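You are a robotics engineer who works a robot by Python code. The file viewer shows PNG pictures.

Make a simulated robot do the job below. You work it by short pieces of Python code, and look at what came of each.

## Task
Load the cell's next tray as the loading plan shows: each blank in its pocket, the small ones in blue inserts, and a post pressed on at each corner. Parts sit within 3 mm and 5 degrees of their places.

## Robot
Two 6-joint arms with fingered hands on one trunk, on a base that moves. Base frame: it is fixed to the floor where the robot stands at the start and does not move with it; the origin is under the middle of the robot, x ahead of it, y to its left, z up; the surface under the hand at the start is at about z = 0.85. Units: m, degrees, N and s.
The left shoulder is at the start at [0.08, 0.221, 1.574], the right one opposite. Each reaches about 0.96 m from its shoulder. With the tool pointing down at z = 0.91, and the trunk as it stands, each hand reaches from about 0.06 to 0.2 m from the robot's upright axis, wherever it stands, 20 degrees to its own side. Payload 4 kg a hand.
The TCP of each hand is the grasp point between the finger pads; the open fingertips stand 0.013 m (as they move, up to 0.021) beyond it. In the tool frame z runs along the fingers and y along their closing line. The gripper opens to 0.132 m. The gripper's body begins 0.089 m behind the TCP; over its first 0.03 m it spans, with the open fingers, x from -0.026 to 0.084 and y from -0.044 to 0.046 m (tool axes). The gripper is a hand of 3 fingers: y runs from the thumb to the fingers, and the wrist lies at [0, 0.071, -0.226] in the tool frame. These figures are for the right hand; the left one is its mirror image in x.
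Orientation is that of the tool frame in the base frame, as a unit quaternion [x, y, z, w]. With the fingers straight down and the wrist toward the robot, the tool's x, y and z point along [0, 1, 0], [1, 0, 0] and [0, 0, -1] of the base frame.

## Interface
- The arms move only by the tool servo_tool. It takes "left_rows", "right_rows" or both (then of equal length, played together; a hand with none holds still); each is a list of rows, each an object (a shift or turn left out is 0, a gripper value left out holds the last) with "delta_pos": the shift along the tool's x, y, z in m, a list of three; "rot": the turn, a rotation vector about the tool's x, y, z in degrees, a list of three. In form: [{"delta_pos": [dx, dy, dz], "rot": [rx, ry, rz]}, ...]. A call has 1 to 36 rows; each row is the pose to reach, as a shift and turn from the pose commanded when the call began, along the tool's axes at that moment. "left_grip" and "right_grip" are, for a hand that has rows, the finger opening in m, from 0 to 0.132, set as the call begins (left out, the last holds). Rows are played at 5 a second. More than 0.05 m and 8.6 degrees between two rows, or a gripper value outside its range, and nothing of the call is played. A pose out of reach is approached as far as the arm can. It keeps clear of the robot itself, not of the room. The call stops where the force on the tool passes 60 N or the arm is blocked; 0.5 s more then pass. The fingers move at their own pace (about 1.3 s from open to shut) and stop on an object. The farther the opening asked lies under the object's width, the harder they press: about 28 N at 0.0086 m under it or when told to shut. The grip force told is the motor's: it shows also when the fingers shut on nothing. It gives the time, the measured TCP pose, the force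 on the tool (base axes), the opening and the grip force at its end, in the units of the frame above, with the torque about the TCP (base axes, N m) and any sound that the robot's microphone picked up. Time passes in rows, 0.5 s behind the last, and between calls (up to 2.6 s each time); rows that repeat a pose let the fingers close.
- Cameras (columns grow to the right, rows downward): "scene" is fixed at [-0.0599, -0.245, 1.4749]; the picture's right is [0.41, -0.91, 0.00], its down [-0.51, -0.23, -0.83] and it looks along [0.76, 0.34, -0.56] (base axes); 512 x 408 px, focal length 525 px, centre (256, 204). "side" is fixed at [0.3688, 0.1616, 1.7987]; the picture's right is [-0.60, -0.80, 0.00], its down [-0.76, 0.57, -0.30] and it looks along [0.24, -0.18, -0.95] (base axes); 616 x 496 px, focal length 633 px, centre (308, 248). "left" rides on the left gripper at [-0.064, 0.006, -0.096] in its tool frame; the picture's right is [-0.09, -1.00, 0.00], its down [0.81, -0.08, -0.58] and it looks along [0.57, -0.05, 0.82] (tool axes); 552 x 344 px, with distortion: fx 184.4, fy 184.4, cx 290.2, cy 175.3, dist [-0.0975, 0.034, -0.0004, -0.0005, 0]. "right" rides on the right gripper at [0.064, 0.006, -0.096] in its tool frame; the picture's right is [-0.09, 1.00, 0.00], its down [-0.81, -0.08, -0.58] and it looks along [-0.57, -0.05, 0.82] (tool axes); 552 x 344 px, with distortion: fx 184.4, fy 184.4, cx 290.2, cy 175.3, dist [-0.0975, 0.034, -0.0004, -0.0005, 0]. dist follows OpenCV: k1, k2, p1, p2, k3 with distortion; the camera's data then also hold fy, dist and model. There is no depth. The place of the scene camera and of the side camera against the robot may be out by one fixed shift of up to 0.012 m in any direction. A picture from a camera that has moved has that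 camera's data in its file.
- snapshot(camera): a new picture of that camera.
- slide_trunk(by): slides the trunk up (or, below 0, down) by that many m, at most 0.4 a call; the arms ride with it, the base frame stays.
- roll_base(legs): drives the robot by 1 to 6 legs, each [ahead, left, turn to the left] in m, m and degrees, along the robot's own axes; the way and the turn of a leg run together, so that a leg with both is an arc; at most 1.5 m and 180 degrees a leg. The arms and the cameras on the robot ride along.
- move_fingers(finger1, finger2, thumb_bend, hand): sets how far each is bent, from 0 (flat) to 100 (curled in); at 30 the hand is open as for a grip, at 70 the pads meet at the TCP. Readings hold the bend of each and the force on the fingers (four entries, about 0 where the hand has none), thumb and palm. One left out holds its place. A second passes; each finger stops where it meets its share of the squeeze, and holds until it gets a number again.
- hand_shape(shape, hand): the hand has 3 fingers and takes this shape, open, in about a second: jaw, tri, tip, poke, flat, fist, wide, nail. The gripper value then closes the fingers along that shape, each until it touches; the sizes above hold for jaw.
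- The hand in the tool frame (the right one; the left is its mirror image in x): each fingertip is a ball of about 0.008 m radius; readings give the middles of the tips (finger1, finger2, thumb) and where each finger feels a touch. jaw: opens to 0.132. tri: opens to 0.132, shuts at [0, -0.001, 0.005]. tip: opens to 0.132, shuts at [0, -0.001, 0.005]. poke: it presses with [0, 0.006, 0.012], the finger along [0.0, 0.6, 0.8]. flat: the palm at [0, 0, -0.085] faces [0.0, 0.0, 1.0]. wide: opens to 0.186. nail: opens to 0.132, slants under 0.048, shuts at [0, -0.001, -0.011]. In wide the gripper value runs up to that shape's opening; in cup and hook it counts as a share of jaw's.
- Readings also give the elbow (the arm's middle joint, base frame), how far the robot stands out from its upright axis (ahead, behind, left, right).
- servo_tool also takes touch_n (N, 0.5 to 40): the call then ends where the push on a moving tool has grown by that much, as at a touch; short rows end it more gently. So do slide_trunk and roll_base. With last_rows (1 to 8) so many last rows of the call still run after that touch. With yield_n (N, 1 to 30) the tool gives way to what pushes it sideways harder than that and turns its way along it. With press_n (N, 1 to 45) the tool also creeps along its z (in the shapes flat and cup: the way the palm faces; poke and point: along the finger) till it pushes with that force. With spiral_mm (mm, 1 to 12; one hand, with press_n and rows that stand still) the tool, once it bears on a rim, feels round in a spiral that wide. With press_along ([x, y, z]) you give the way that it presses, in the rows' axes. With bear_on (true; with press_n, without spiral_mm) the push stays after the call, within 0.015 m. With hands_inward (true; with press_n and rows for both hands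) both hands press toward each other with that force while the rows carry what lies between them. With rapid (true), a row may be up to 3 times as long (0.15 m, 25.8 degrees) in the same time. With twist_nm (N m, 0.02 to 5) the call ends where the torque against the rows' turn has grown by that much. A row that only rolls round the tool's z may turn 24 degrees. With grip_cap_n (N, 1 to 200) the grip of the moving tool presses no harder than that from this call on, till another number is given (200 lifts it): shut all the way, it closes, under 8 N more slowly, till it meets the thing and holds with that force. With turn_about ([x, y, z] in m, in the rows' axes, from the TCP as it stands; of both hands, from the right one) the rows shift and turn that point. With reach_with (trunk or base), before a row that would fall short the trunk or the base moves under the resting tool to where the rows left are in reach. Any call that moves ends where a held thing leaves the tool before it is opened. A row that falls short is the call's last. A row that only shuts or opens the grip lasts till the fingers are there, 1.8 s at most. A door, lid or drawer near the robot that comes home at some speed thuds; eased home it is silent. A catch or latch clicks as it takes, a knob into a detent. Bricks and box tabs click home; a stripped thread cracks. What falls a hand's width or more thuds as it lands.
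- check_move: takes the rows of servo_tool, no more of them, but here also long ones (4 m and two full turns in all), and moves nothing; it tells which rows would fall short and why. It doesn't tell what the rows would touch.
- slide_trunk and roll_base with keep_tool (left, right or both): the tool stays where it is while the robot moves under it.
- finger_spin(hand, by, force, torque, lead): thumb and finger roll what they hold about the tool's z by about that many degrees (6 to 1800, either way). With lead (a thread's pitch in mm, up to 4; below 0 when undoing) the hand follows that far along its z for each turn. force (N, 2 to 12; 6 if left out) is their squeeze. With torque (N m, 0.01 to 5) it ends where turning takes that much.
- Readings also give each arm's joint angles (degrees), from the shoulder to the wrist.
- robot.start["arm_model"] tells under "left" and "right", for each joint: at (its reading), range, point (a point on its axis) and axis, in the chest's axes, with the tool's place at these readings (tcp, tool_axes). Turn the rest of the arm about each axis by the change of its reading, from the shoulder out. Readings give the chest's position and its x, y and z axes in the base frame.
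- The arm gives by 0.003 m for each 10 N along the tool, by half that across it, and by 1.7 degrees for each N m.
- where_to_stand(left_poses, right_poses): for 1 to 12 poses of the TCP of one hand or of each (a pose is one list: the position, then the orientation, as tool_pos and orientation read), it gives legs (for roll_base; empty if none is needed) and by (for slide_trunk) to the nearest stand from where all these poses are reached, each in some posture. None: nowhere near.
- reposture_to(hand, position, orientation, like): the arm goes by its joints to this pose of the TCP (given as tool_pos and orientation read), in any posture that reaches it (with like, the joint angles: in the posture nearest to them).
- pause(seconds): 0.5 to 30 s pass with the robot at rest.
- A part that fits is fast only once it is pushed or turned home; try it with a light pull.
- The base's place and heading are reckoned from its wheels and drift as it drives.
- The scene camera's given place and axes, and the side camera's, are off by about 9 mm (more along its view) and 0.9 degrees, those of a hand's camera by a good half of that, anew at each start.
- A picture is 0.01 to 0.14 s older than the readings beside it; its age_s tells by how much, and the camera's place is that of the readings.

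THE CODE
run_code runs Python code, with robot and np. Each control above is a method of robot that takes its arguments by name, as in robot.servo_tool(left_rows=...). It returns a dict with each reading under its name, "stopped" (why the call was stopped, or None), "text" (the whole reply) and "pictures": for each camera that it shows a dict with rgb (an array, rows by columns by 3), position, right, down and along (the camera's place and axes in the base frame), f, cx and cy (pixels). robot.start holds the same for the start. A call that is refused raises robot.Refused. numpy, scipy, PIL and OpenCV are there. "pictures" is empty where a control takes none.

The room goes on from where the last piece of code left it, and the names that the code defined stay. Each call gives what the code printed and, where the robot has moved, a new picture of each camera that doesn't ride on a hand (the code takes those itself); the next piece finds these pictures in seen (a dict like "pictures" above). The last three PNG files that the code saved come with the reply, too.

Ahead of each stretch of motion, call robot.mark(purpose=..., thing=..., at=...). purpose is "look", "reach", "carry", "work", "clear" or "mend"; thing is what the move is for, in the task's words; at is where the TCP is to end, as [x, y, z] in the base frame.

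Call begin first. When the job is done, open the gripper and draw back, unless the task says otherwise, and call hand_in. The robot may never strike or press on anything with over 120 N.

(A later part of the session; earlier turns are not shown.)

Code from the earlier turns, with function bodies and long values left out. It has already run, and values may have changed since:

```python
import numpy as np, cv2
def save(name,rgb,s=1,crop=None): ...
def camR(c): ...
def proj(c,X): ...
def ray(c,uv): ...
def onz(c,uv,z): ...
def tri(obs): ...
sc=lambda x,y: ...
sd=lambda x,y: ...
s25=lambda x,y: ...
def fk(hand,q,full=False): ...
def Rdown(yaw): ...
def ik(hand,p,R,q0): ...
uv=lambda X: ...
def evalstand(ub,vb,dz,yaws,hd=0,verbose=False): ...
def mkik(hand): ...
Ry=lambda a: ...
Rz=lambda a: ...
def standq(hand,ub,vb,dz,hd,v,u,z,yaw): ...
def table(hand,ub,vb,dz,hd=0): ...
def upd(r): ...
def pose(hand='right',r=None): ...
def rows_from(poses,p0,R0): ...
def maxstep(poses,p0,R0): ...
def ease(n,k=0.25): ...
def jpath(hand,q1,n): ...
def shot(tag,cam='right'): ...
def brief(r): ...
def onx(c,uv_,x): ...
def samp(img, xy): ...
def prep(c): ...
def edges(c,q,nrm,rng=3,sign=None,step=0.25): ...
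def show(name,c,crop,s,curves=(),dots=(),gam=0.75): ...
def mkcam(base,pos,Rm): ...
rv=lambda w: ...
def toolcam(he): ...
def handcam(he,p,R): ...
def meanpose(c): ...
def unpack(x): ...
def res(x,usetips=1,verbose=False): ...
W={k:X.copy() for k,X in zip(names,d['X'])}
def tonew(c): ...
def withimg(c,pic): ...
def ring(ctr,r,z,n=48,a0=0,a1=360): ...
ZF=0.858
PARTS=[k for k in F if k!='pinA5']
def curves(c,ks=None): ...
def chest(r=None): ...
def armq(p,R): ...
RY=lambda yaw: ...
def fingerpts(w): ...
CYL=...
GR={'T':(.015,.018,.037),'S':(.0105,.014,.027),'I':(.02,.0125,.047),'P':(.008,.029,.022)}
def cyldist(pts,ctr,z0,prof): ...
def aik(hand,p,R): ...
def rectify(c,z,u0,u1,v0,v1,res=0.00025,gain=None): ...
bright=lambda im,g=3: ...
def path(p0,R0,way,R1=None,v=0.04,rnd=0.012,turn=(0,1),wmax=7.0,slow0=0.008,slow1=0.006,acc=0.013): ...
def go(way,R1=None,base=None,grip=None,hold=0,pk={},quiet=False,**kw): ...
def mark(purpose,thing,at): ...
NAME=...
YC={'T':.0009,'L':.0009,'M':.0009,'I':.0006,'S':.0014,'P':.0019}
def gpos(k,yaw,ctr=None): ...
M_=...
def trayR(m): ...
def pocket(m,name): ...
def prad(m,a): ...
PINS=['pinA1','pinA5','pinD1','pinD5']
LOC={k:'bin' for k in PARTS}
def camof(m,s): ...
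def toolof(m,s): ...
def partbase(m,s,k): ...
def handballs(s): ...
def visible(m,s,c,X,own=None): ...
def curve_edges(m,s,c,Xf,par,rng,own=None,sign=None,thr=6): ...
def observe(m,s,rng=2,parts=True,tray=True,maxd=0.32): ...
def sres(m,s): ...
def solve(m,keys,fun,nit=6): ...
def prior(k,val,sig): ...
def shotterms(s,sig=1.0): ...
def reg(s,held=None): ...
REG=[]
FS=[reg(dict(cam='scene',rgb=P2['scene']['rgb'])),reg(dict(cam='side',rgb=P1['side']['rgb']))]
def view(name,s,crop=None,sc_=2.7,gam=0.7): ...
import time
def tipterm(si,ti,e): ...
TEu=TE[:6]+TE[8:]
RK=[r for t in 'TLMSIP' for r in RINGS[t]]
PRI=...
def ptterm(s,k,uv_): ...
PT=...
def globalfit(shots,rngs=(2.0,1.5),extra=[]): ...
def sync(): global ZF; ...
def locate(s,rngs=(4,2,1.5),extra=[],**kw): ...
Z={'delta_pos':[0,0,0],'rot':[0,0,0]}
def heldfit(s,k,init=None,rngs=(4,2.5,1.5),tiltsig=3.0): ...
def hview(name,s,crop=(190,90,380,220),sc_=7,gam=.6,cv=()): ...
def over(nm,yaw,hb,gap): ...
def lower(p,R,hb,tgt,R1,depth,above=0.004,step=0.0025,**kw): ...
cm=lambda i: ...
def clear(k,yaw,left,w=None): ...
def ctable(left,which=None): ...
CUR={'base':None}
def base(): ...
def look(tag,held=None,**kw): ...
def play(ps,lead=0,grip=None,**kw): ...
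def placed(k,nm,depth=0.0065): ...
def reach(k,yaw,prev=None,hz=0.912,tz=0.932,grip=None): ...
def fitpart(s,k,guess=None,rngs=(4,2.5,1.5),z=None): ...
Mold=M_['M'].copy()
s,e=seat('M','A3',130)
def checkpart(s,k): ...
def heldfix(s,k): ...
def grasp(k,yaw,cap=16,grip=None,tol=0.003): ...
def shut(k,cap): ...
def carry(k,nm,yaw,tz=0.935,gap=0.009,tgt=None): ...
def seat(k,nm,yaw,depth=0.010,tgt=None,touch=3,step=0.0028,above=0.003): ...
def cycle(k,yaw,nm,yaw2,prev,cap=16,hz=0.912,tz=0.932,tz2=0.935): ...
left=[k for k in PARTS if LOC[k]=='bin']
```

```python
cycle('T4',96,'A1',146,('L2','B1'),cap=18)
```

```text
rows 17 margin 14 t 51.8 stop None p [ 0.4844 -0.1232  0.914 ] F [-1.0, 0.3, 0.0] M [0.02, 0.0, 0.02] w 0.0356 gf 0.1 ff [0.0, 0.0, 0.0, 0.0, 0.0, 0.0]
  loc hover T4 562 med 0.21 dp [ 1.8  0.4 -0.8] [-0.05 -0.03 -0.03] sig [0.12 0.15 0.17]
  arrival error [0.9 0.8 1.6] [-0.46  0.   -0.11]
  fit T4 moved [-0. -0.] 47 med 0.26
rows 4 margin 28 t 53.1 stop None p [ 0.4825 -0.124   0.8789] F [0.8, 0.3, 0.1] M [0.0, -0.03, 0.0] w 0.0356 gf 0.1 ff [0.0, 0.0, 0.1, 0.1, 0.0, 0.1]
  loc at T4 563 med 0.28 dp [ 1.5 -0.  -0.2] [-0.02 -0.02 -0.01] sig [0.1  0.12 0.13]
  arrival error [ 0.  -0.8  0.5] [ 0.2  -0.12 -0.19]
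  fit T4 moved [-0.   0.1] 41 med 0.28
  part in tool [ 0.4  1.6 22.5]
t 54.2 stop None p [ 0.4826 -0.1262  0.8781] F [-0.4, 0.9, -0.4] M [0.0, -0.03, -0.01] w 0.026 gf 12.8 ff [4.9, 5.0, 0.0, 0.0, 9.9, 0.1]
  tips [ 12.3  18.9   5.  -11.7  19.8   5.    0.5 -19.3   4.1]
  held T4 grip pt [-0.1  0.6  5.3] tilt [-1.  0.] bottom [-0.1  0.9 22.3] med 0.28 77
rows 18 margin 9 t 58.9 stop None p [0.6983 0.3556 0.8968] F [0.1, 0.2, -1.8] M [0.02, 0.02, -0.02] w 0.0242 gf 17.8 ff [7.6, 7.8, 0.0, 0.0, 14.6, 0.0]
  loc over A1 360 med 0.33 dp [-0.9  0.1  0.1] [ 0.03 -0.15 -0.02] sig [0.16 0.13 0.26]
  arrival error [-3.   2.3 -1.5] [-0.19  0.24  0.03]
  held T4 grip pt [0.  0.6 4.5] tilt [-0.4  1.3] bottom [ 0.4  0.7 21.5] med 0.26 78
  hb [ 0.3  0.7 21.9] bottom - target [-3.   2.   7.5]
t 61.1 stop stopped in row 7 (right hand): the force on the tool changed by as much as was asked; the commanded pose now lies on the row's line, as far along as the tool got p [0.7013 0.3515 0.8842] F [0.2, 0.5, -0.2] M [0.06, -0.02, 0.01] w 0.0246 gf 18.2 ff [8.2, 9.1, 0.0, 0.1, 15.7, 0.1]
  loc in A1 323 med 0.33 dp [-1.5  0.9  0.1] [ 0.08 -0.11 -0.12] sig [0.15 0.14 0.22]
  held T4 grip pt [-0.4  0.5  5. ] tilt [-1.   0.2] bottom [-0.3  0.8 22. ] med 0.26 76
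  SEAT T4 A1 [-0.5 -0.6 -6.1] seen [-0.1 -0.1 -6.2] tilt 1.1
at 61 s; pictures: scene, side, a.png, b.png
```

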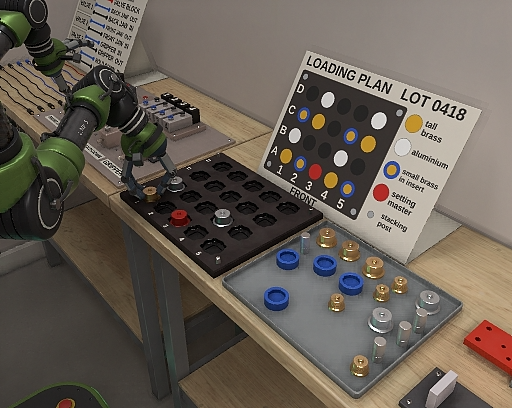

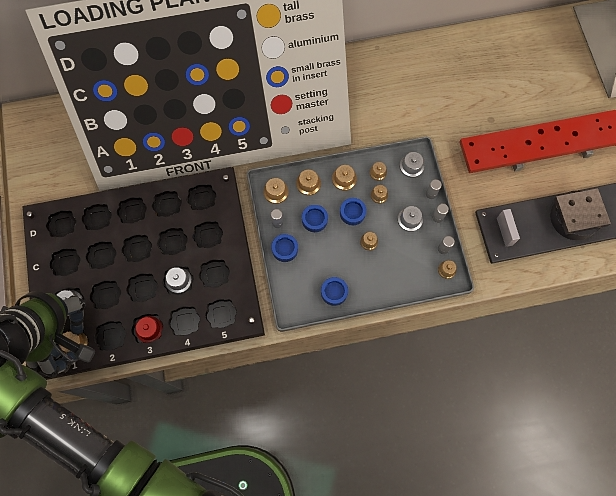

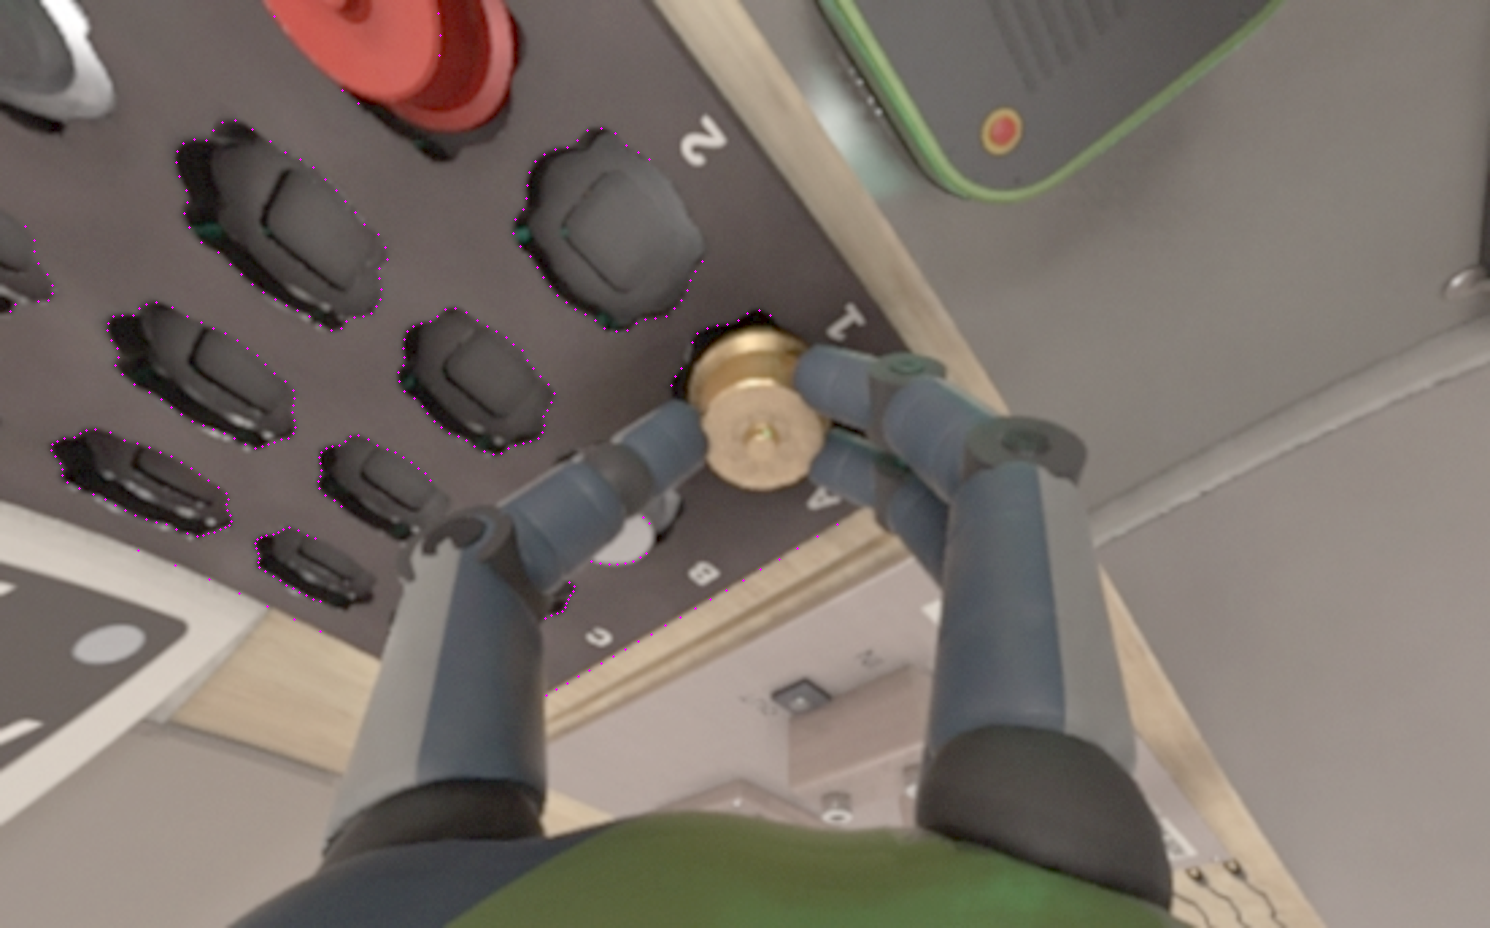

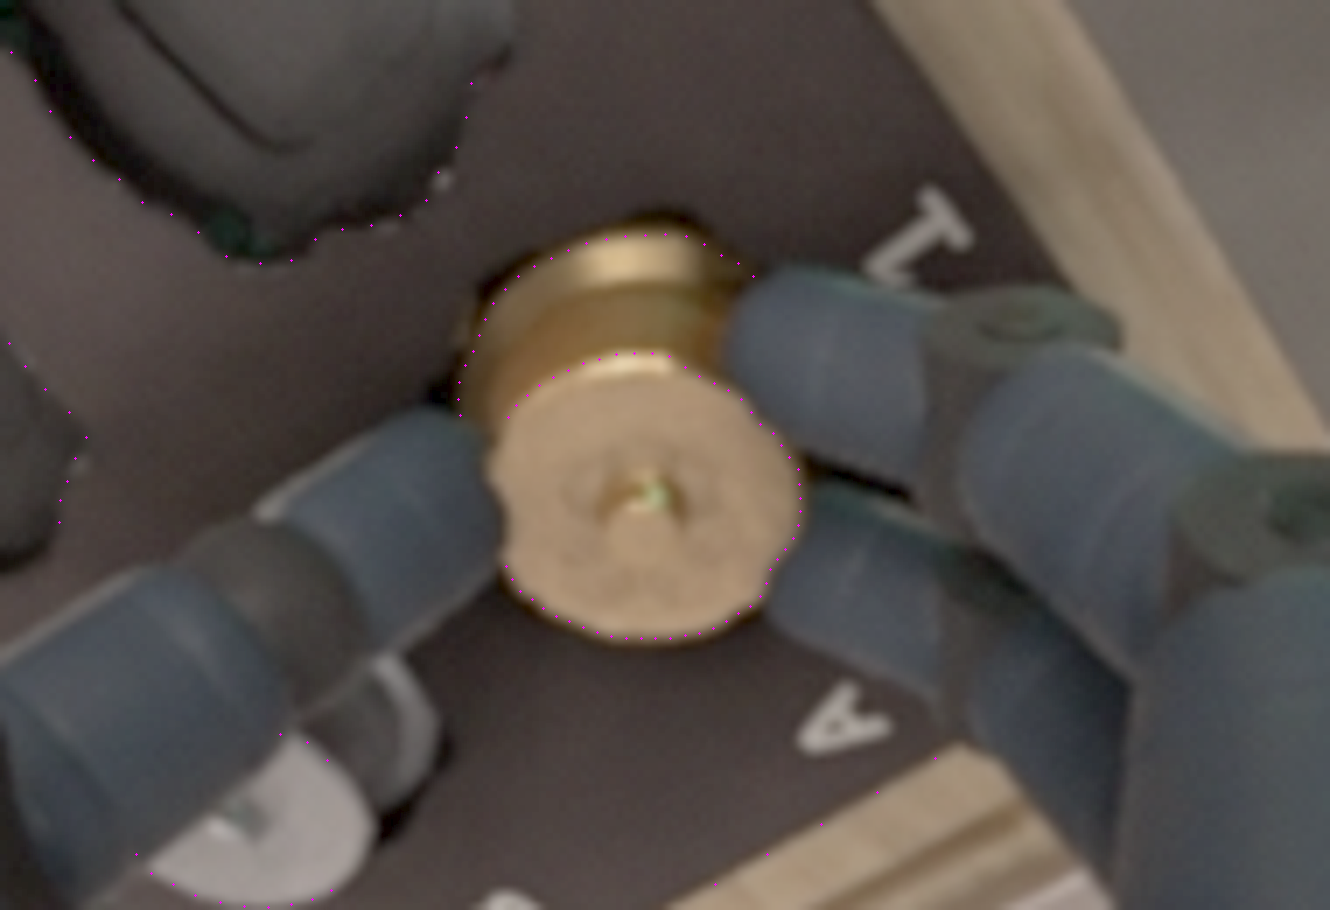

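```python
for s in REG[11:]:
    if s['loc']['M']=='bin': s['loc']['M']='hand'
M_['M']=Mold.copy()
def globalfit(shots,rngs=(1.5,),extra=[]):
    for rng in rngs:
        for s in shots: observe(M_,s,rng if s['cam']=='right' else min(rng,1.5),tray=s is not FS[0])
        at=[k for k in M_ if k.endswith('@')]
        keys=['he','od','fc_scene','fc_side','tray','pitch','shape','pin','rim','zf','bA3','bD2']+RK+PARTS+at+['dp%d'%s['id'] for s in shots if s['cam']=='right']
        fun=PRI+PT+[tipterm(*t) for t in TEu]+[t for s in shots for t in shotterms(s,1.0 if s['cam']=='right' else 1.5)]+extra+[prior(k,M_[k],[.002]*3) for k in at]
        sg=solve(M_,keys,fun,3)
    for s in shots:
        r_=sres(M_,s); print(s['id'],s.get('tag'),len(r_),round(np.median(np.abs(r_)),2),*( ((M_['dp%d'%s['id']][:3]*1000).round(1),np.degrees(M_['dp%d'%s['id']][3:]).round(2)) if s['cam']=='right' else ()))
    print('he',M_['he'][:3]*1000,np.degrees(M_['he'][3:]),sg['he'][:3]*1000)
    for k in ['tray','pitch','shape','pin','rim','zf']+RK: print(k,(M_[k]*1000).round(2),end='; ')
    print()
    for k in at: print(k,LOC[k[:-1]],((M_[k]-pocket(M_,LOC[k[:-1]]))*1000).round(1),(sg[k]*1000).round(1))
    sync()
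use=[s for s in REG if not str(s.get('tag')).startswith(('grip','again'))]
t0=time.time(); globalfit(use,(1.5,)); print(time.time()-t0)
CUR['base']=toolof(M_,REG[-1])
```

```text
0 start 305 0.21 [-0.  -0.3 -0.2] [-0.01  0.02 -0.03]
1 ready0 734 0.16 [0.  0.3 0.3] [-0.02  0.01  0.05]
2 ready1 1378 0.18 [-0.7  0.3 -0.4] [-0.01  0.15  0.07]
3 ready2 1042 0.18 [ 0.6 -0.4 -0.6] [-0.03  0.04 -0.  ]
4 hover L1 918 0.21 [ 0.9 -0.5  0.2] [0.03 0.02 0.01]
5 None 561 0.15
6 None 1126 0.24
7 at L1 756 0.22 [-0.2  0.4  0.6] [ 0.1   0.04 -0.05]
9 over B4 708 0.23 [-0.7 -0.6  0.1] [-0.01  0.05 -0.08]
10 in B4 633 0.22 [-0.1 -0.1  0.7] [-0.01  0.01 -0.04]
11 hover M 692 0.2 [0.4 0.5 0.2] [ 0.07  0.02 -0.03]
12 at M 569 0.24 [-0.5 -0.5  0.5] [-0.01 -0.01  0.02]
14 over A3 614 0.24 [ 0.  -0.3 -0.3] [ 0.03 -0.06 -0.01]
16 in A3 609 0.27 [ 0.1 -0.4 -0.1] [-0.09 -0.05  0.06]
17 hover L2 775 0.18 [-0.4  0.3  0.5] [0.07 0.05 0.02]
18 at L2 707 0.24 [-0.6  0.6 -0.7] [ 0.03 -0.03  0.02]
20 over B1 443 0.24 [0.1 0.1 0.3] [-0.01 -0.08  0.  ]
21 in B1 399 0.25 [-0.2  0.3  0. ] [ 0.02 -0.07 -0.06]
22 hover T4 561 0.18 [ 1.   0.4 -0.7] [-0.01  0.04 -0.02]
23 at T4 558 0.23 [ 0.7 -0.  -0.1] [0.03 0.05 0.01]
25 over A1 359 0.24 [-0.1 -0.3 -0.1] [ 0.01 -0.11  0.01]
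26 in A1 322 0.24 [-0.6  0.3 -0.3] [ 0.03 -0.06 -0.08]
he [-2.2947  7.2022 -9.3616] [0.2735 0.3156 0.0443] [0.3385 0.2098 0.5226]
tray [ 739.72  211.9   868.33 -441.05]; pitch [55.89 64.23]; shape [22.46 -0.64 -0.84 -0.27  0.89 -0.06 -0.25]; pin [155.71 117.61  11.29   3.7 ]; rim [168.88 169.18 138.33 138.6 ]; zf [856.08]; Ttop [15.43 22.01]; Tfl [20.16  3.13]; Ltop [15.19 22.11]; Lfl [20.18  3.09]; Mtop [15.3  21.77]; Mfl [20.14 -0.55]; Stop [10.52 18.51]; Sfl [13.96  2.98]; Itop [20.67 15.28]; Iin [14.51 14.63]; Ibot [20.65 -0.  ]; Ptop [ 8.83 38.02]; 
L1@ B4 [ 0.3  0.4 -6.5] [1.  1.  1.4]
M@ A3 [-0.3  0.1 -6.7] [0.6 1.1 1.6]
L2@ B1 [-0.6  1.1 -6.4] [1.4 0.6 1.3]
13.783981084823608
at 61 s; pictures: none, as the robot has not moved
```

```python
cycle('T3',132,'C2',138,('T4','A1'),cap=18,tz=0.937,tz2=0.943)
```

```text
rows 17 margin 18 t 66.3 stop None p [ 0.6721 -0.1392  0.9124] F [-0.1, 0.2, 0.0] M [-0.02, -0.02, 0.01] w 0.0356 gf 0.0 ff [0.1, 0.0, 0.0, 0.0, 0.0, 0.0]
  loc hover T3 477 med 0.20 dp [-0.1  0.8  0.1] [ 0.03 -0.02  0.07] sig [0.1  0.09 0.14]
  arrival error [ 0.7 -0.8  0.8] [ 0.15 -0.2   0.35]
  fit T3 moved [-0.1 -0.1] 46 med 0.16
rows 4 margin 25 t 67.7 stop None p [ 0.6711 -0.1365  0.8782] F [0.7, -0.4, -0.6] M [-0.03, -0.02, -0.01] w 0.0356 gf 0.0 ff [0.0, 0.0, 0.1, 0.0, 0.0, 0.0]
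  loc at T3 458 med 0.25 dp [ 0.1 -0.3  0.4] [-0.06  0.08  0.01] sig [0.06 0.06 0.1 ]
  arrival error [-0.4  0.9 -0.6] [ 0.2  -0.11 -0.15]
  fit T3 moved [-0.1  0. ] 43 med 0.25
  part in tool [-0.  -0.1 21.4]
t 68.9 stop None p [ 0.6712 -0.1367  0.8779] F [0.0, -0.1, 0.9] M [-0.03, -0.02, 0.01] w 0.0246 gf 12.5 ff [5.2, 5.9, 0.1, 0.1, 11.1, 0.1]
  tips [ 12.   17.8   4.5 -11.5  19.3   5.    0.  -20.7   3. ]
  held T3 grip pt [-0.2 -0.1  4.2] tilt [-1.1  0.4] bottom [-0.1  0.2 21.2] med 0.23 82
rows 16 margin 24 t 72.8 stop None p [0.7935 0.2498 0.8959] F [-1.0, -0.1, -1.1] M [-0.02, 0.03, 0.03] w 0.0248 gf 18.2 ff [7.9, 9.6, 0.0, 0.0, 16.8, 0.0]
  loc over C2 426 med 0.33 dp [-0.7 -0.8  0.1] [0.14 0.07 0.06] sig [0.08 0.1  0.08]
  arrival error [ 0.2  1.  -1.6] [-0.4   0.34 -0.03]
  held T3 grip pt [0.1 0.4 3. ] tilt [-0.6  2.4] bottom [ 0.8  0.6 20. ] med 0.23 76
  hb [ 0.2  0.5 20.8] bottom - target [-0.2  1.   7.4]
t 74.9 stop stopped in row 7 (right hand): the force on the tool changed by as much as was asked; the commanded pose now lies on the row's line, as far along as the tool got p [0.7944 0.2481 0.8817] F [-0.2, 0.5, 0.6] M [0.02, 0.01, 0.02] w 0.0254 gf 18.2 ff [8.4, 10.2, 0.0, 0.0, 17.4, 0.0]
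  loc in C2 380 med 0.28 dp [-0.7 -0.3 -0. ] [ 0.05 -0.06  0.04] sig [0.07 0.09 0.1 ]
  held T3 grip pt [-0.3  0.3  3.2] tilt [-1.2  0. ] bottom [-0.3  0.6 20.2] med 0.32 79
  SEAT T3 C2 [ 0.7 -0.2 -7.3] seen [ 1.1  0.1 -6.8] tilt 1.4
at 75 s; pictures: scene, side, a.png, b.png
```

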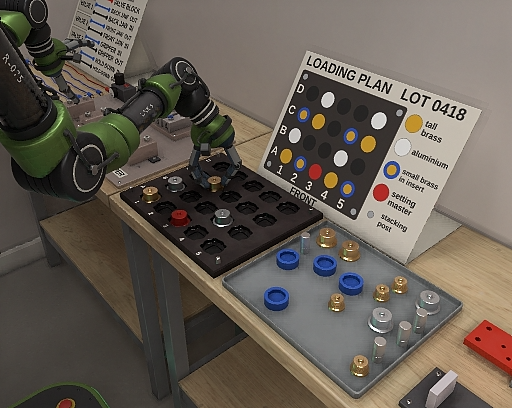

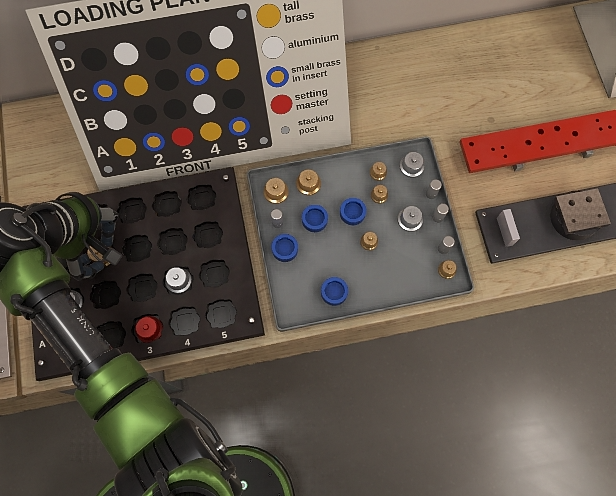

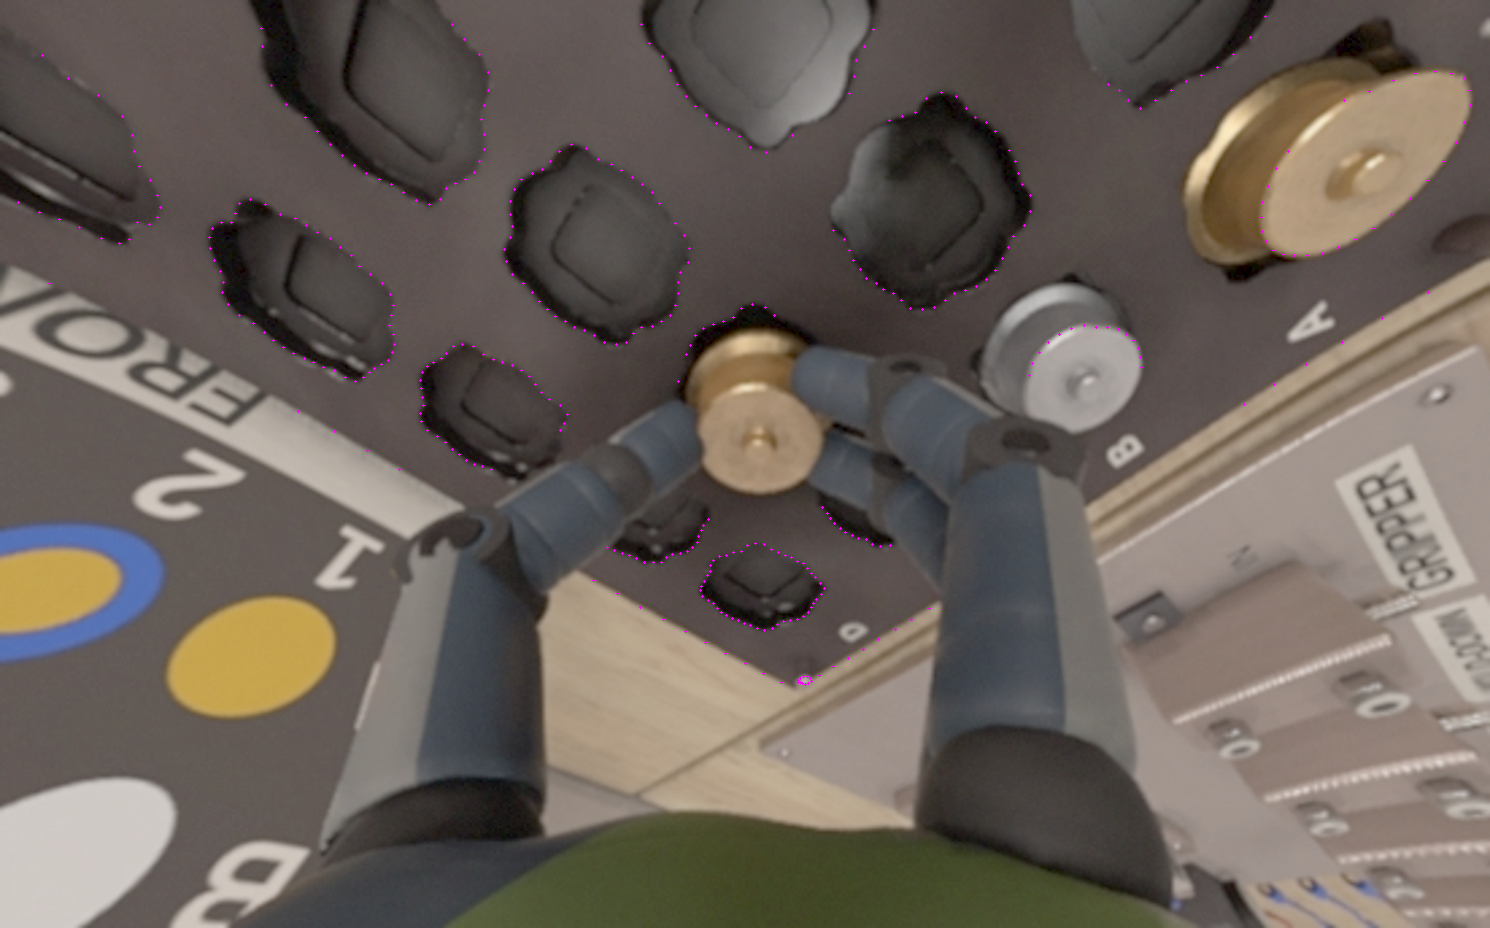

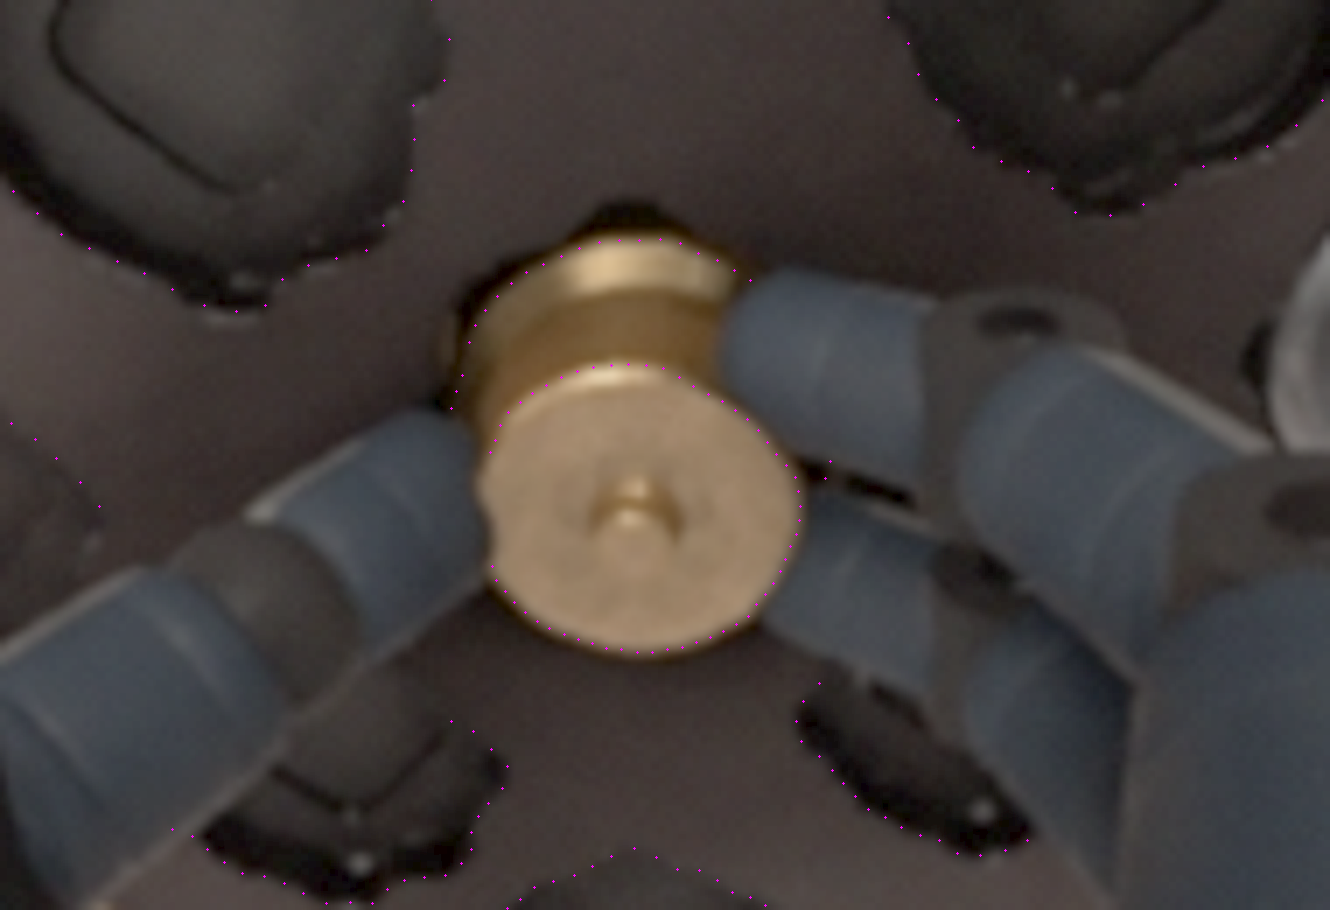

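```python
cycle('T2',143,'C5',138,('T3','C2'),cap=18,tz=0.937,tz2=0.945)
import os; os.remove('a.png')
```

```text
rows 13 margin 17 t 79.0 stop None p [ 0.699  -0.0861  0.9124] F [0.6, 1.0, -0.1] M [0.03, 0.01, 0.01] w 0.0351 gf 0.0 ff [0.1, 0.0, 0.1, 0.1, 0.1, 0.0]
  loc hover T2 368 med 0.22 dp [0.1 0.9 0. ] [0.01 0.02 0.01] sig [0.11 0.1  0.17]
  arrival error [-1.6  0.5  0.7] [-0.06 -0.15 -0.08]
  fit T2 moved [ 0. -0.] 46 med 0.14
rows 4 margin 18 t 80.3 stop None p [ 0.7013 -0.086   0.8786] F [0.2, -0.1, 0.3] M [0.0, 0.04, 0.0] w 0.0351 gf 0.1 ff [0.0, 0.0, 0.0, 0.0, 0.1, 0.0]
  loc at T2 342 med 0.20 dp [ 0.1  0.4 -0.3] [-0.01  0.04  0.04] sig [0.07 0.08 0.15]
  arrival error [ 1.7 -0.2  0.4] [-0.13 -0.08 -0.06]
  fit T2 moved [-0.  0.] 42 med 0.18
  part in tool [ 1.5  2.  22.4]
t 81.8 stop None p [ 0.7014 -0.0859  0.8782] F [0.6, -0.4, -0.3] M [0.04, 0.01, 0.0] w 0.0247 gf 15.2 ff [6.2, 6.2, 0.0, 0.0, 12.5, 0.1]
  tips [ 11.7  21.    4.3 -10.9  19.9   5.1   0.3 -18.2   3.3]
  held T2 grip pt [1.5 2.4 4.8] tilt [ 0.2 -0.3] bottom [ 1.4  2.3 21.8] med 0.19 80
rows 10 margin 18 t 84.3 stop None p [0.7227 0.0942 0.8987] F [0.3, -0.4, -1.9] M [0.0, 0.0, 0.0] w 0.0237 gf 18.1 ff [9.1, 8.1, 0.1, 0.0, 16.0, 0.0]
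  loc over C5 476 med 0.25 dp [-0.3  0.4 -0.1] [-0.02  0.04 -0.04] sig [0.08 0.1  0.08]
  arrival error [-1.2  0.   0.1] [0.16 0.14 0.27]
  held T2 grip pt [1.9 2.4 4.3] tilt [0.2 1. ] bottom [ 2.2  2.3 21.3] med 0.25 80
  hb [ 1.8  2.3 21.8] bottom - target [-1.6 -0.2  9.1]
t 86.5 stop stopped in row 7 (right hand): the force on the tool changed by as much as was asked; the commanded pose now lies on the row's line, as far along as the tool got p [0.7246 0.0958 0.8823] F [-0.2, 0.8, -0.7] M [-0.01, 0.01, 0.0] w 0.0241 gf 18.5 ff [10.5, 8.9, 0.0, 0.1, 17.7, 0.1]
  loc in C5 429 med 0.28 dp [-0.3 -0.3 -0.4] [-0.01 -0.01 -0.01] sig [0.07 0.09 0.07]
  held T2 grip pt [1.5 1.8 4.6] tilt [-1.7 -0.1] bottom [ 1.5  2.3 21.6] med 0.27 80
  SEAT T2 C5 [ 0.2 -0.7 -7.5] seen [ 0.5 -0.5 -7.3] tilt 1.5
at 87 s; pictures: scene, side, b.png
```

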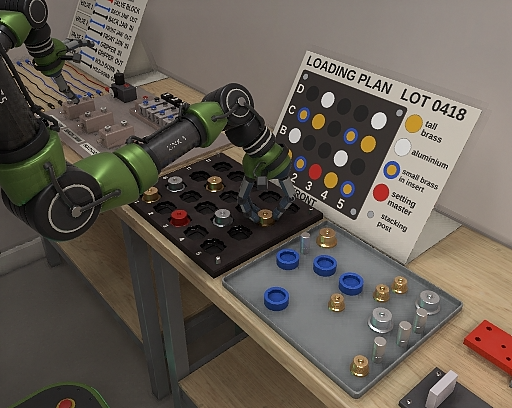

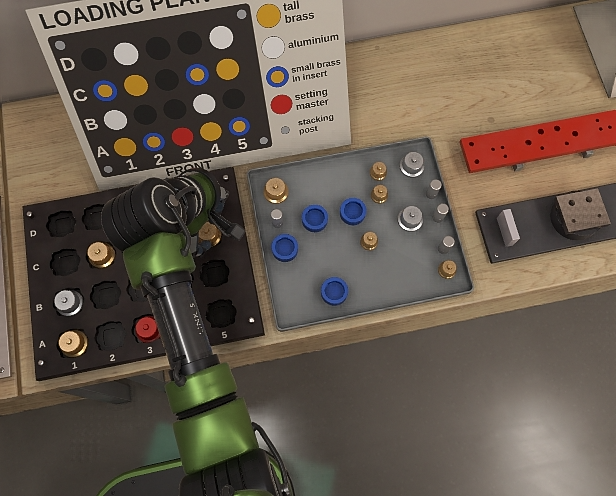

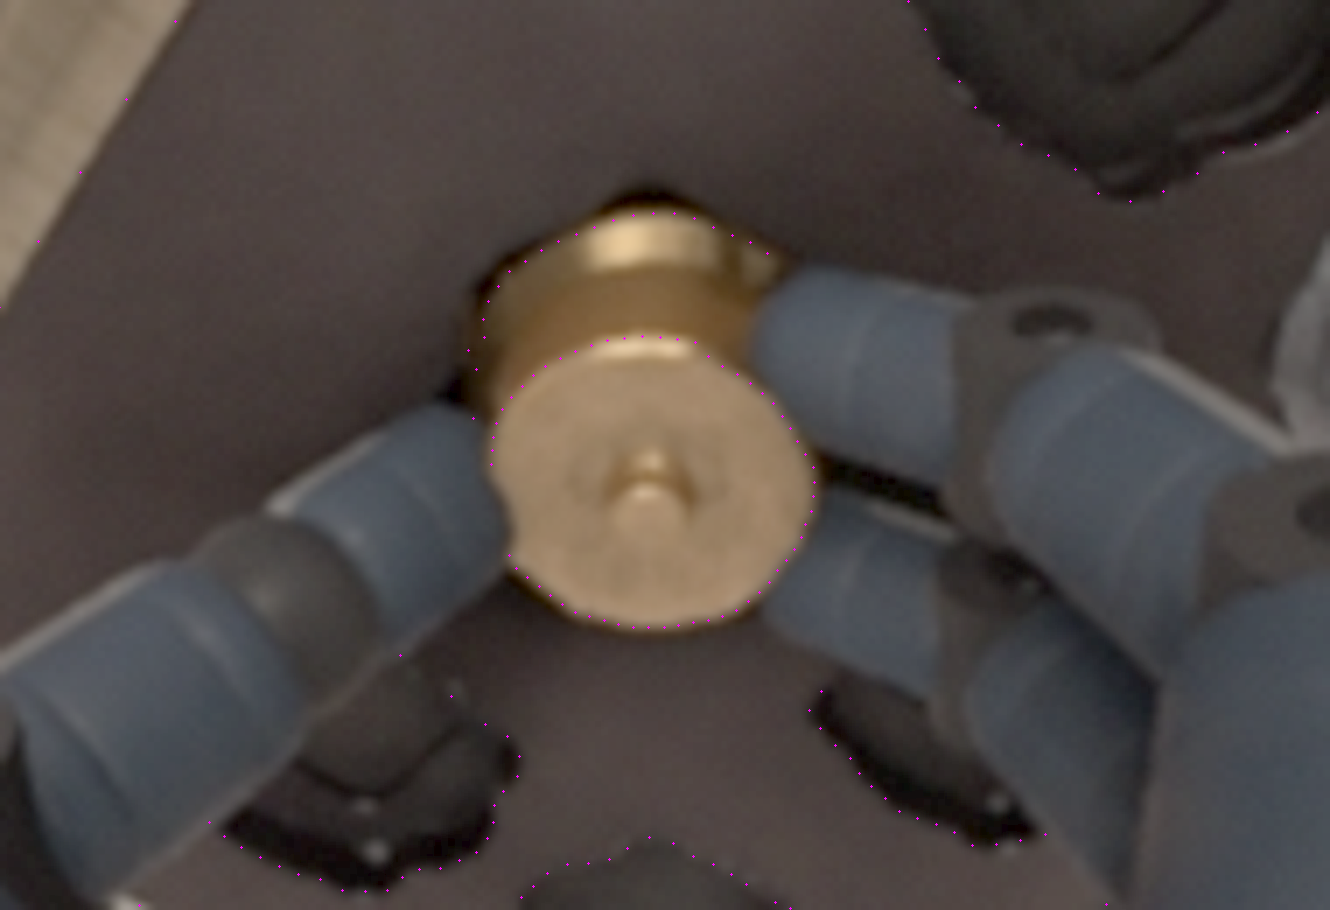

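```python
def trayclear(k,nm,yaw,w,zb,extra={}):
    """finger room at a pocket, with the part's underside zb relative to the tray top"""
    R_,h,_=GR[k[0]]; f=fingerpts(w); R=RY(yaw); p=pocket(M_,nm)+[0,0,zb+h+.005]-R[:,1]*YC[k[0]]
    pts=np.c_[f[:,:3]@R.T+p,f[:,3]]; cl={'-':1}
    for j,l in {**LOC,**extra}.items():
        if l in('bin','hand') or l==nm or j==k: continue
        b=pocket(M_,l); cl[l]=min(cl.get(l,9),cyldist(pts,b,b[2]+(0 if j[0] in 'PS' else -.007),CYL[j[0]]))
    for l in PINS:
        if l!=nm: b=pocket(M_,l); cl[l]=min(cl.get(l,9),cyldist(pts,b,b[2],[(.004,0,.0115)]))
    j=min(cl,key=cl.get); return '%d:%.0f/%s/%.0f'%(yaw,cl[j]*1000,j,min(armq(p,R)[1],armq(np.r_[p[:2],.94],R)[1]))
print([trayclear('T1','A4',y,.036,-.007,{'T2':'C5'}) for y in range(110,160,10)])
cycle('T1',110,'A4',130,('T2','C5'),cap=18,tz=0.94,tz2=0.945); os.remove('a.png')
```

```text
['110:-2/A3/8', '120:-1/A3/12', '130:3/A3/10', '140:7/A3/8', '150:12/A3/7']
rows 8 margin 30 t 89.6 stop None p [ 0.7196 -0.0354  0.9116] F [-0.3, 0.7, 0.2] M [-0.01, -0.02, 0.02] w 0.0358 gf 0.0 ff [0.1, 0.0, 0.0, 0.0, 0.0, 0.0]
  loc hover T1 463 med 0.22 dp [-0.6 -0.  -0.1] [0.03 0.02 0.09] sig [0.08 0.1  0.09]
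  arrival error [-0.3 -0.5  0.2] [ 0.03 -0.23  0.32]
  fit T1 moved [ 0.1 -0.1] 46 med 0.24
rows 4 margin 34 t 91.0 stop None p [ 0.7212 -0.0343  0.878 ] F [-0.9, -0.7, 0.4] M [-0.01, 0.0, 0.02] w 0.0358 gf 0.1 ff [0.0, 0.1, 0.0, 0.0, 0.1, 0.1]
  loc at T1 325 med 0.26 dp [-0.4 -0.3 -0.5] [ 0.05  0.04 -0.04] sig [0.05 0.07 0.09]
  arrival error [ 0.8  0.6 -0.1] [ 0.16 -0.03 -0.12]
  fit T1 moved [-0.1 -0. ] 47 med 0.28
  part in tool [ 0.8  0.1 21.9]
t 92.3 stop None p [ 0.721  -0.0347  0.8776] F [0.3, 0.0, -0.8] M [0.01, 0.0, -0.02] w 0.0264 gf 18.2 ff [7.5, 7.9, 0.0, 0.0, 15.2, 0.1]
  tips [ 12.4  20.3   5.  -12.1  18.9   5.1  -0.3 -18.2   2.8]
  held T1 grip pt [0.2 1.5 4.5] tilt [-0.8 -0.2] bottom [ 0.2  1.7 21.4] med 0.19 82
rows 12 margin 10 t 95.4 stop None p [0.6299 0.2001 0.8976] F [0.1, -0.7, -2.1] M [0.01, 0.01, 0.01] w 0.0256 gf 18.0 ff [7.4, 8.4, 0.0, 0.1, 14.5, 0.1]
  loc over A4 606 med 0.26 dp [ 0.9 -0.1 -0.3] [ 0.01 -0.04 -0.04] sig [0.11 0.11 0.16]
  arrival error [ 0.7 -0.7 -0.9] [-0.03  0.14 -0.26]
  held T1 grip pt [0.6 1.5 3.5] tilt [0.5 2. ] bottom [ 1.2  1.3 20.5] med 0.33 82
  hb [ 0.9  1.3 21.3] bottom - target [ 0.4 -1.3  8.1]
t 97.7 stop stopped in row 7 (right hand): the force on the tool changed by as much as was asked; the commanded pose now lies on the row's line, as far along as the tool got p [0.63   0.2017 0.8812] F [0.3, -0.1, -0.2] M [0.03, -0.04, -0.02] w 0.0253 gf 18.0 ff [7.4, 8.7, 0.0, 0.0, 15.2, 0.1]
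  loc in A4 540 med 0.28 dp [-0.4  0.5  0.7] [-0.03 -0.12  0.  ] sig [0.11 0.11 0.15]
  held T1 grip pt [0.1 0.8 4.3] tilt [-0.3 -0.1] bottom [ 0.1  0.9 21.3] med 0.27 81
  SEAT T1 A4 [-1.   0.6 -7.4] seen [-0.1  0.4 -7.4] tilt 0.3
at 98 s; pictures: scene, side, b.png
```

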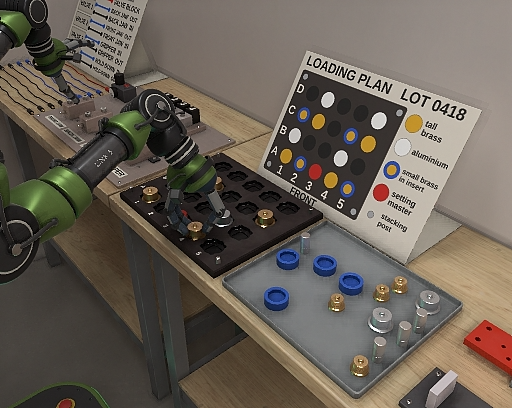

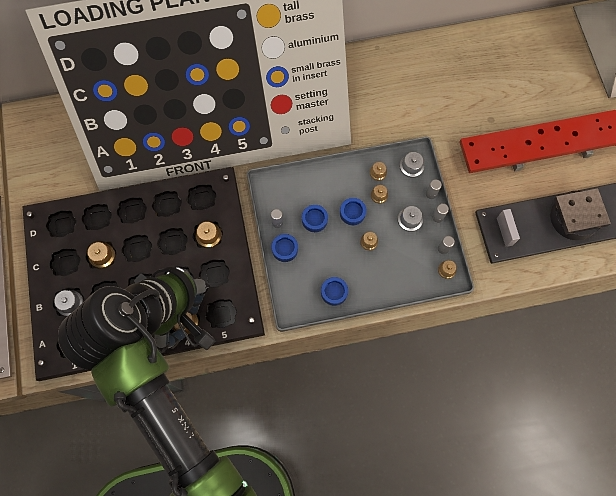

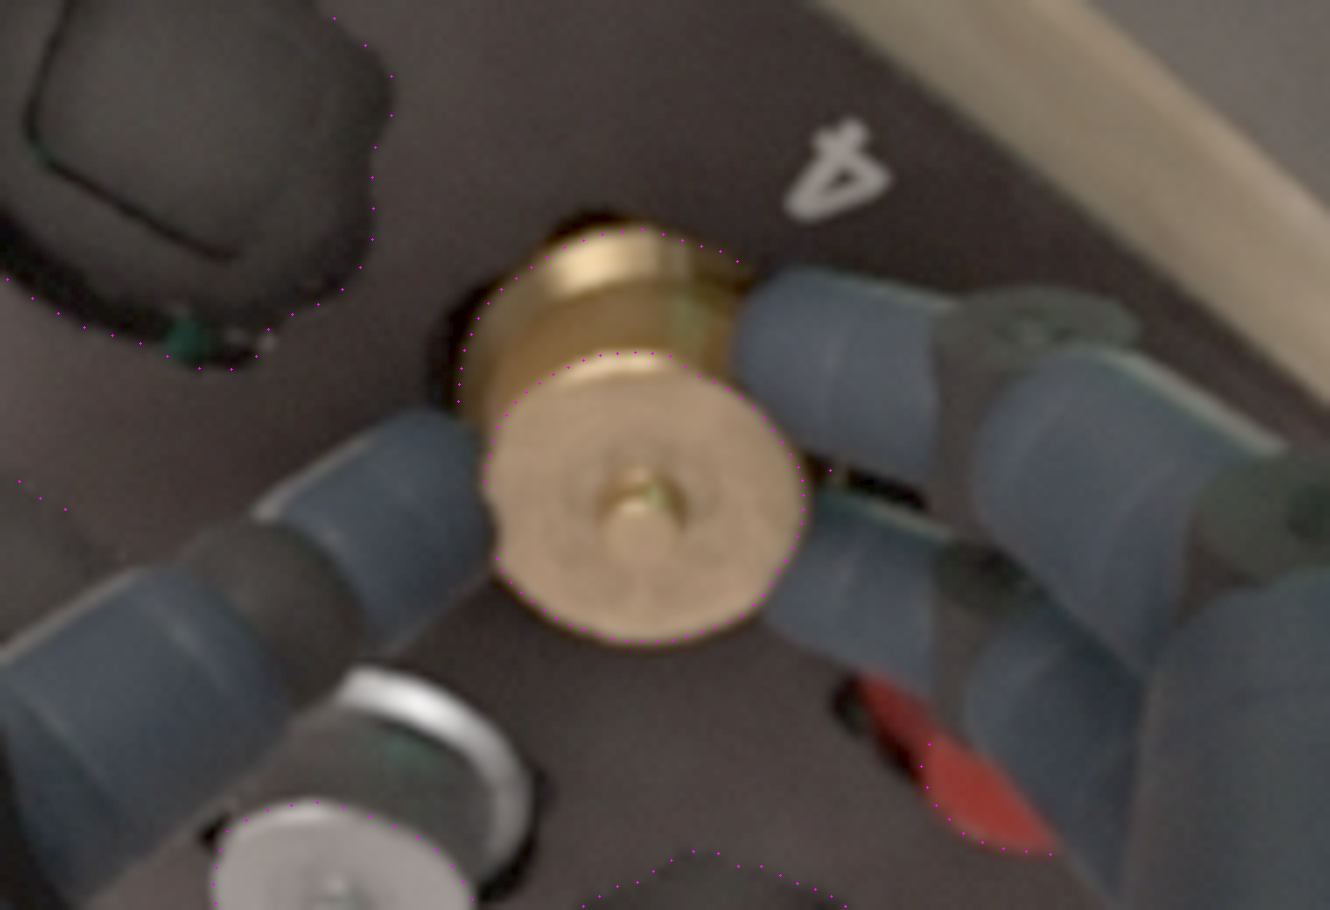

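```python
left=[k for k in PARTS if LOC[k]=='bin']
for k,rg in(('L4',range(105,140,5)),('L3',range(35,66,4))): print(k,['%d:%.1f/%s/%.0f'%(y,*clear(k,y,left)) for y in rg])
print([trayclear('L4','D2',y,.036,-.007,{'T1':'A4'}) for y in range(110,160,10)])
print([trayclear('L4','D5',y,.036,-.007,{'T1':'A4'}) for y in range(70,160,10)])
```

```text
L4 ['105:5.1/wall/30', '110:5.4/S1/32', '115:5.8/S1/33', '120:6.7/S1/27', '125:8.0/S1/21', '130:9.3/wall/15', '135:10.6/wall/9']
L3 ['35:5.6/P4/2', '39:5.9/P4/4', '43:6.9/P4/6', '47:8.4/P4/8', '51:7.0/P3/10', '55:4.2/P3/12', '59:1.2/P3/14', '63:-1.8/P3/17']
['110:23/C2/16', '120:19/C2/21', '130:14/C2/27', '140:9/C2/32', '150:6/C2/37']
['70:23/pinD5/1', '80:17/pinD5/6', '90:11/pinD5/12', '100:6/pinD5/17', '110:3/pinD5/23', '120:3/pinD5/28', '130:5/pinD5/33', '140:9/C5/38', '150:6/C5/29']
at 98 s; pictures: none, as the robot has not moved
```

```python
cycle('L4',125,'D2',130,('T1','A4'),cap=16,tz=0.94,tz2=0.945); os.remove('a.png')
```

```text
rows 16 margin 10 t 103.2 stop None p [ 0.6232 -0.2412  0.9131] F [1.0, -0.9, -0.4] M [-0.01, -0.02, 0.01] w 0.0362 gf 0.0 ff [0.0, 0.0, 0.1, 0.0, 0.0, 0.0]
  loc hover L4 393 med 0.23 dp [ 0.2  0.3 -0.6] [-0.02 -0.06 -0.03] sig [0.12 0.11 0.26]
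  arrival error [0.4 0.2 1. ] [-0.1  -0.31  0.11]
  fit L4 moved [ 0.1 -0.1] 48 med 0.15
rows 4 margin 23 t 104.5 stop None p [ 0.6222 -0.2418  0.8789] F [-0.2, -0.3, -0.7] M [0.01, 0.02, -0.03] w 0.0362 gf 0.1 ff [0.1, 0.0, 0.0, 0.0, 0.0, 0.0]
  loc at L4 302 med 0.24 dp [-0.8  0.4 -0.1] [-0.02 -0.06 -0.07] sig [0.09 0.09 0.21]
  arrival error [-0.8  0.1  0.5] [-0.17  0.17  0.1 ]
  fit L4 moved [-0. -0.] 47 med 0.15
  part in tool [-0.8  0.7 22.5]
t 105.8 stop None p [ 0.6225 -0.2418  0.8786] F [-0.3, -0.4, 0.2] M [0.03, 0.03, -0.02] w 0.0253 gf 11.8 ff [4.3, 5.4, 0.0, 0.0, 9.9, 0.0]
  tips [ 12.5  18.6   5.3 -12.3  21.4   4.9   0.  -18.8   2.6]
  held L4 grip pt [-0.5  2.   4.4] tilt [ 1.5 -1.8] bottom [-1.   1.6 21.4] med 0.16 83
rows 18 margin 22 t 110.2 stop None p [0.8526 0.2197 0.8996] F [-0.3, -0.2, -0.3] M [0.0, 0.01, -0.03] w 0.0242 gf 16.3 ff [6.6, 8.0, 0.0, 0.0, 13.7, 0.1]
  loc over D2 242 med 0.27 dp [-0.7 -0.5  0.4] [ 0.05 -0.02  0.05] sig [0.1  0.13 0.14]
  arrival error [1.4 0.4 1.2] [ 0.32  0.07 -0.41]
  held L4 grip pt [-0.1  1.8  3.4] tilt [ 0.4 -0.4] bottom [-0.3  1.6 20.4] med 0.20 79
  hb [-0.9  1.5 21.9] bottom - target [ 1.3  0.5 10.2]
t 112.3 stop stopped in row 7 (right hand): the force on the tool changed by as much as was asked; the commanded pose now lies on the row's line, as far along as the tool got p [0.8512 0.2185 0.8831] F [-1.8, 1.0, 0.7] M [0.02, 0.01, -0.02] w 0.0242 gf 15.7 ff [7.1, 8.8, 0.1, 0.0, 14.3, 0.0]
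  loc in D2 213 med 0.35 dp [-0.  -0.4 -0.1] [ 0.03 -0.06  0.11] sig [0.08 0.11 0.12]
  held L4 grip pt [-0.4  1.5  3.7] tilt [-0.  -1.1] bottom [-0.7  1.5 20.7] med 0.21 81
  SEAT L4 D2 [ 1.1 -1.3 -7.1] seen [ 0.8 -1.3 -5.9] tilt 1.1
at 112 s; pictures: scene, side, b.png
```

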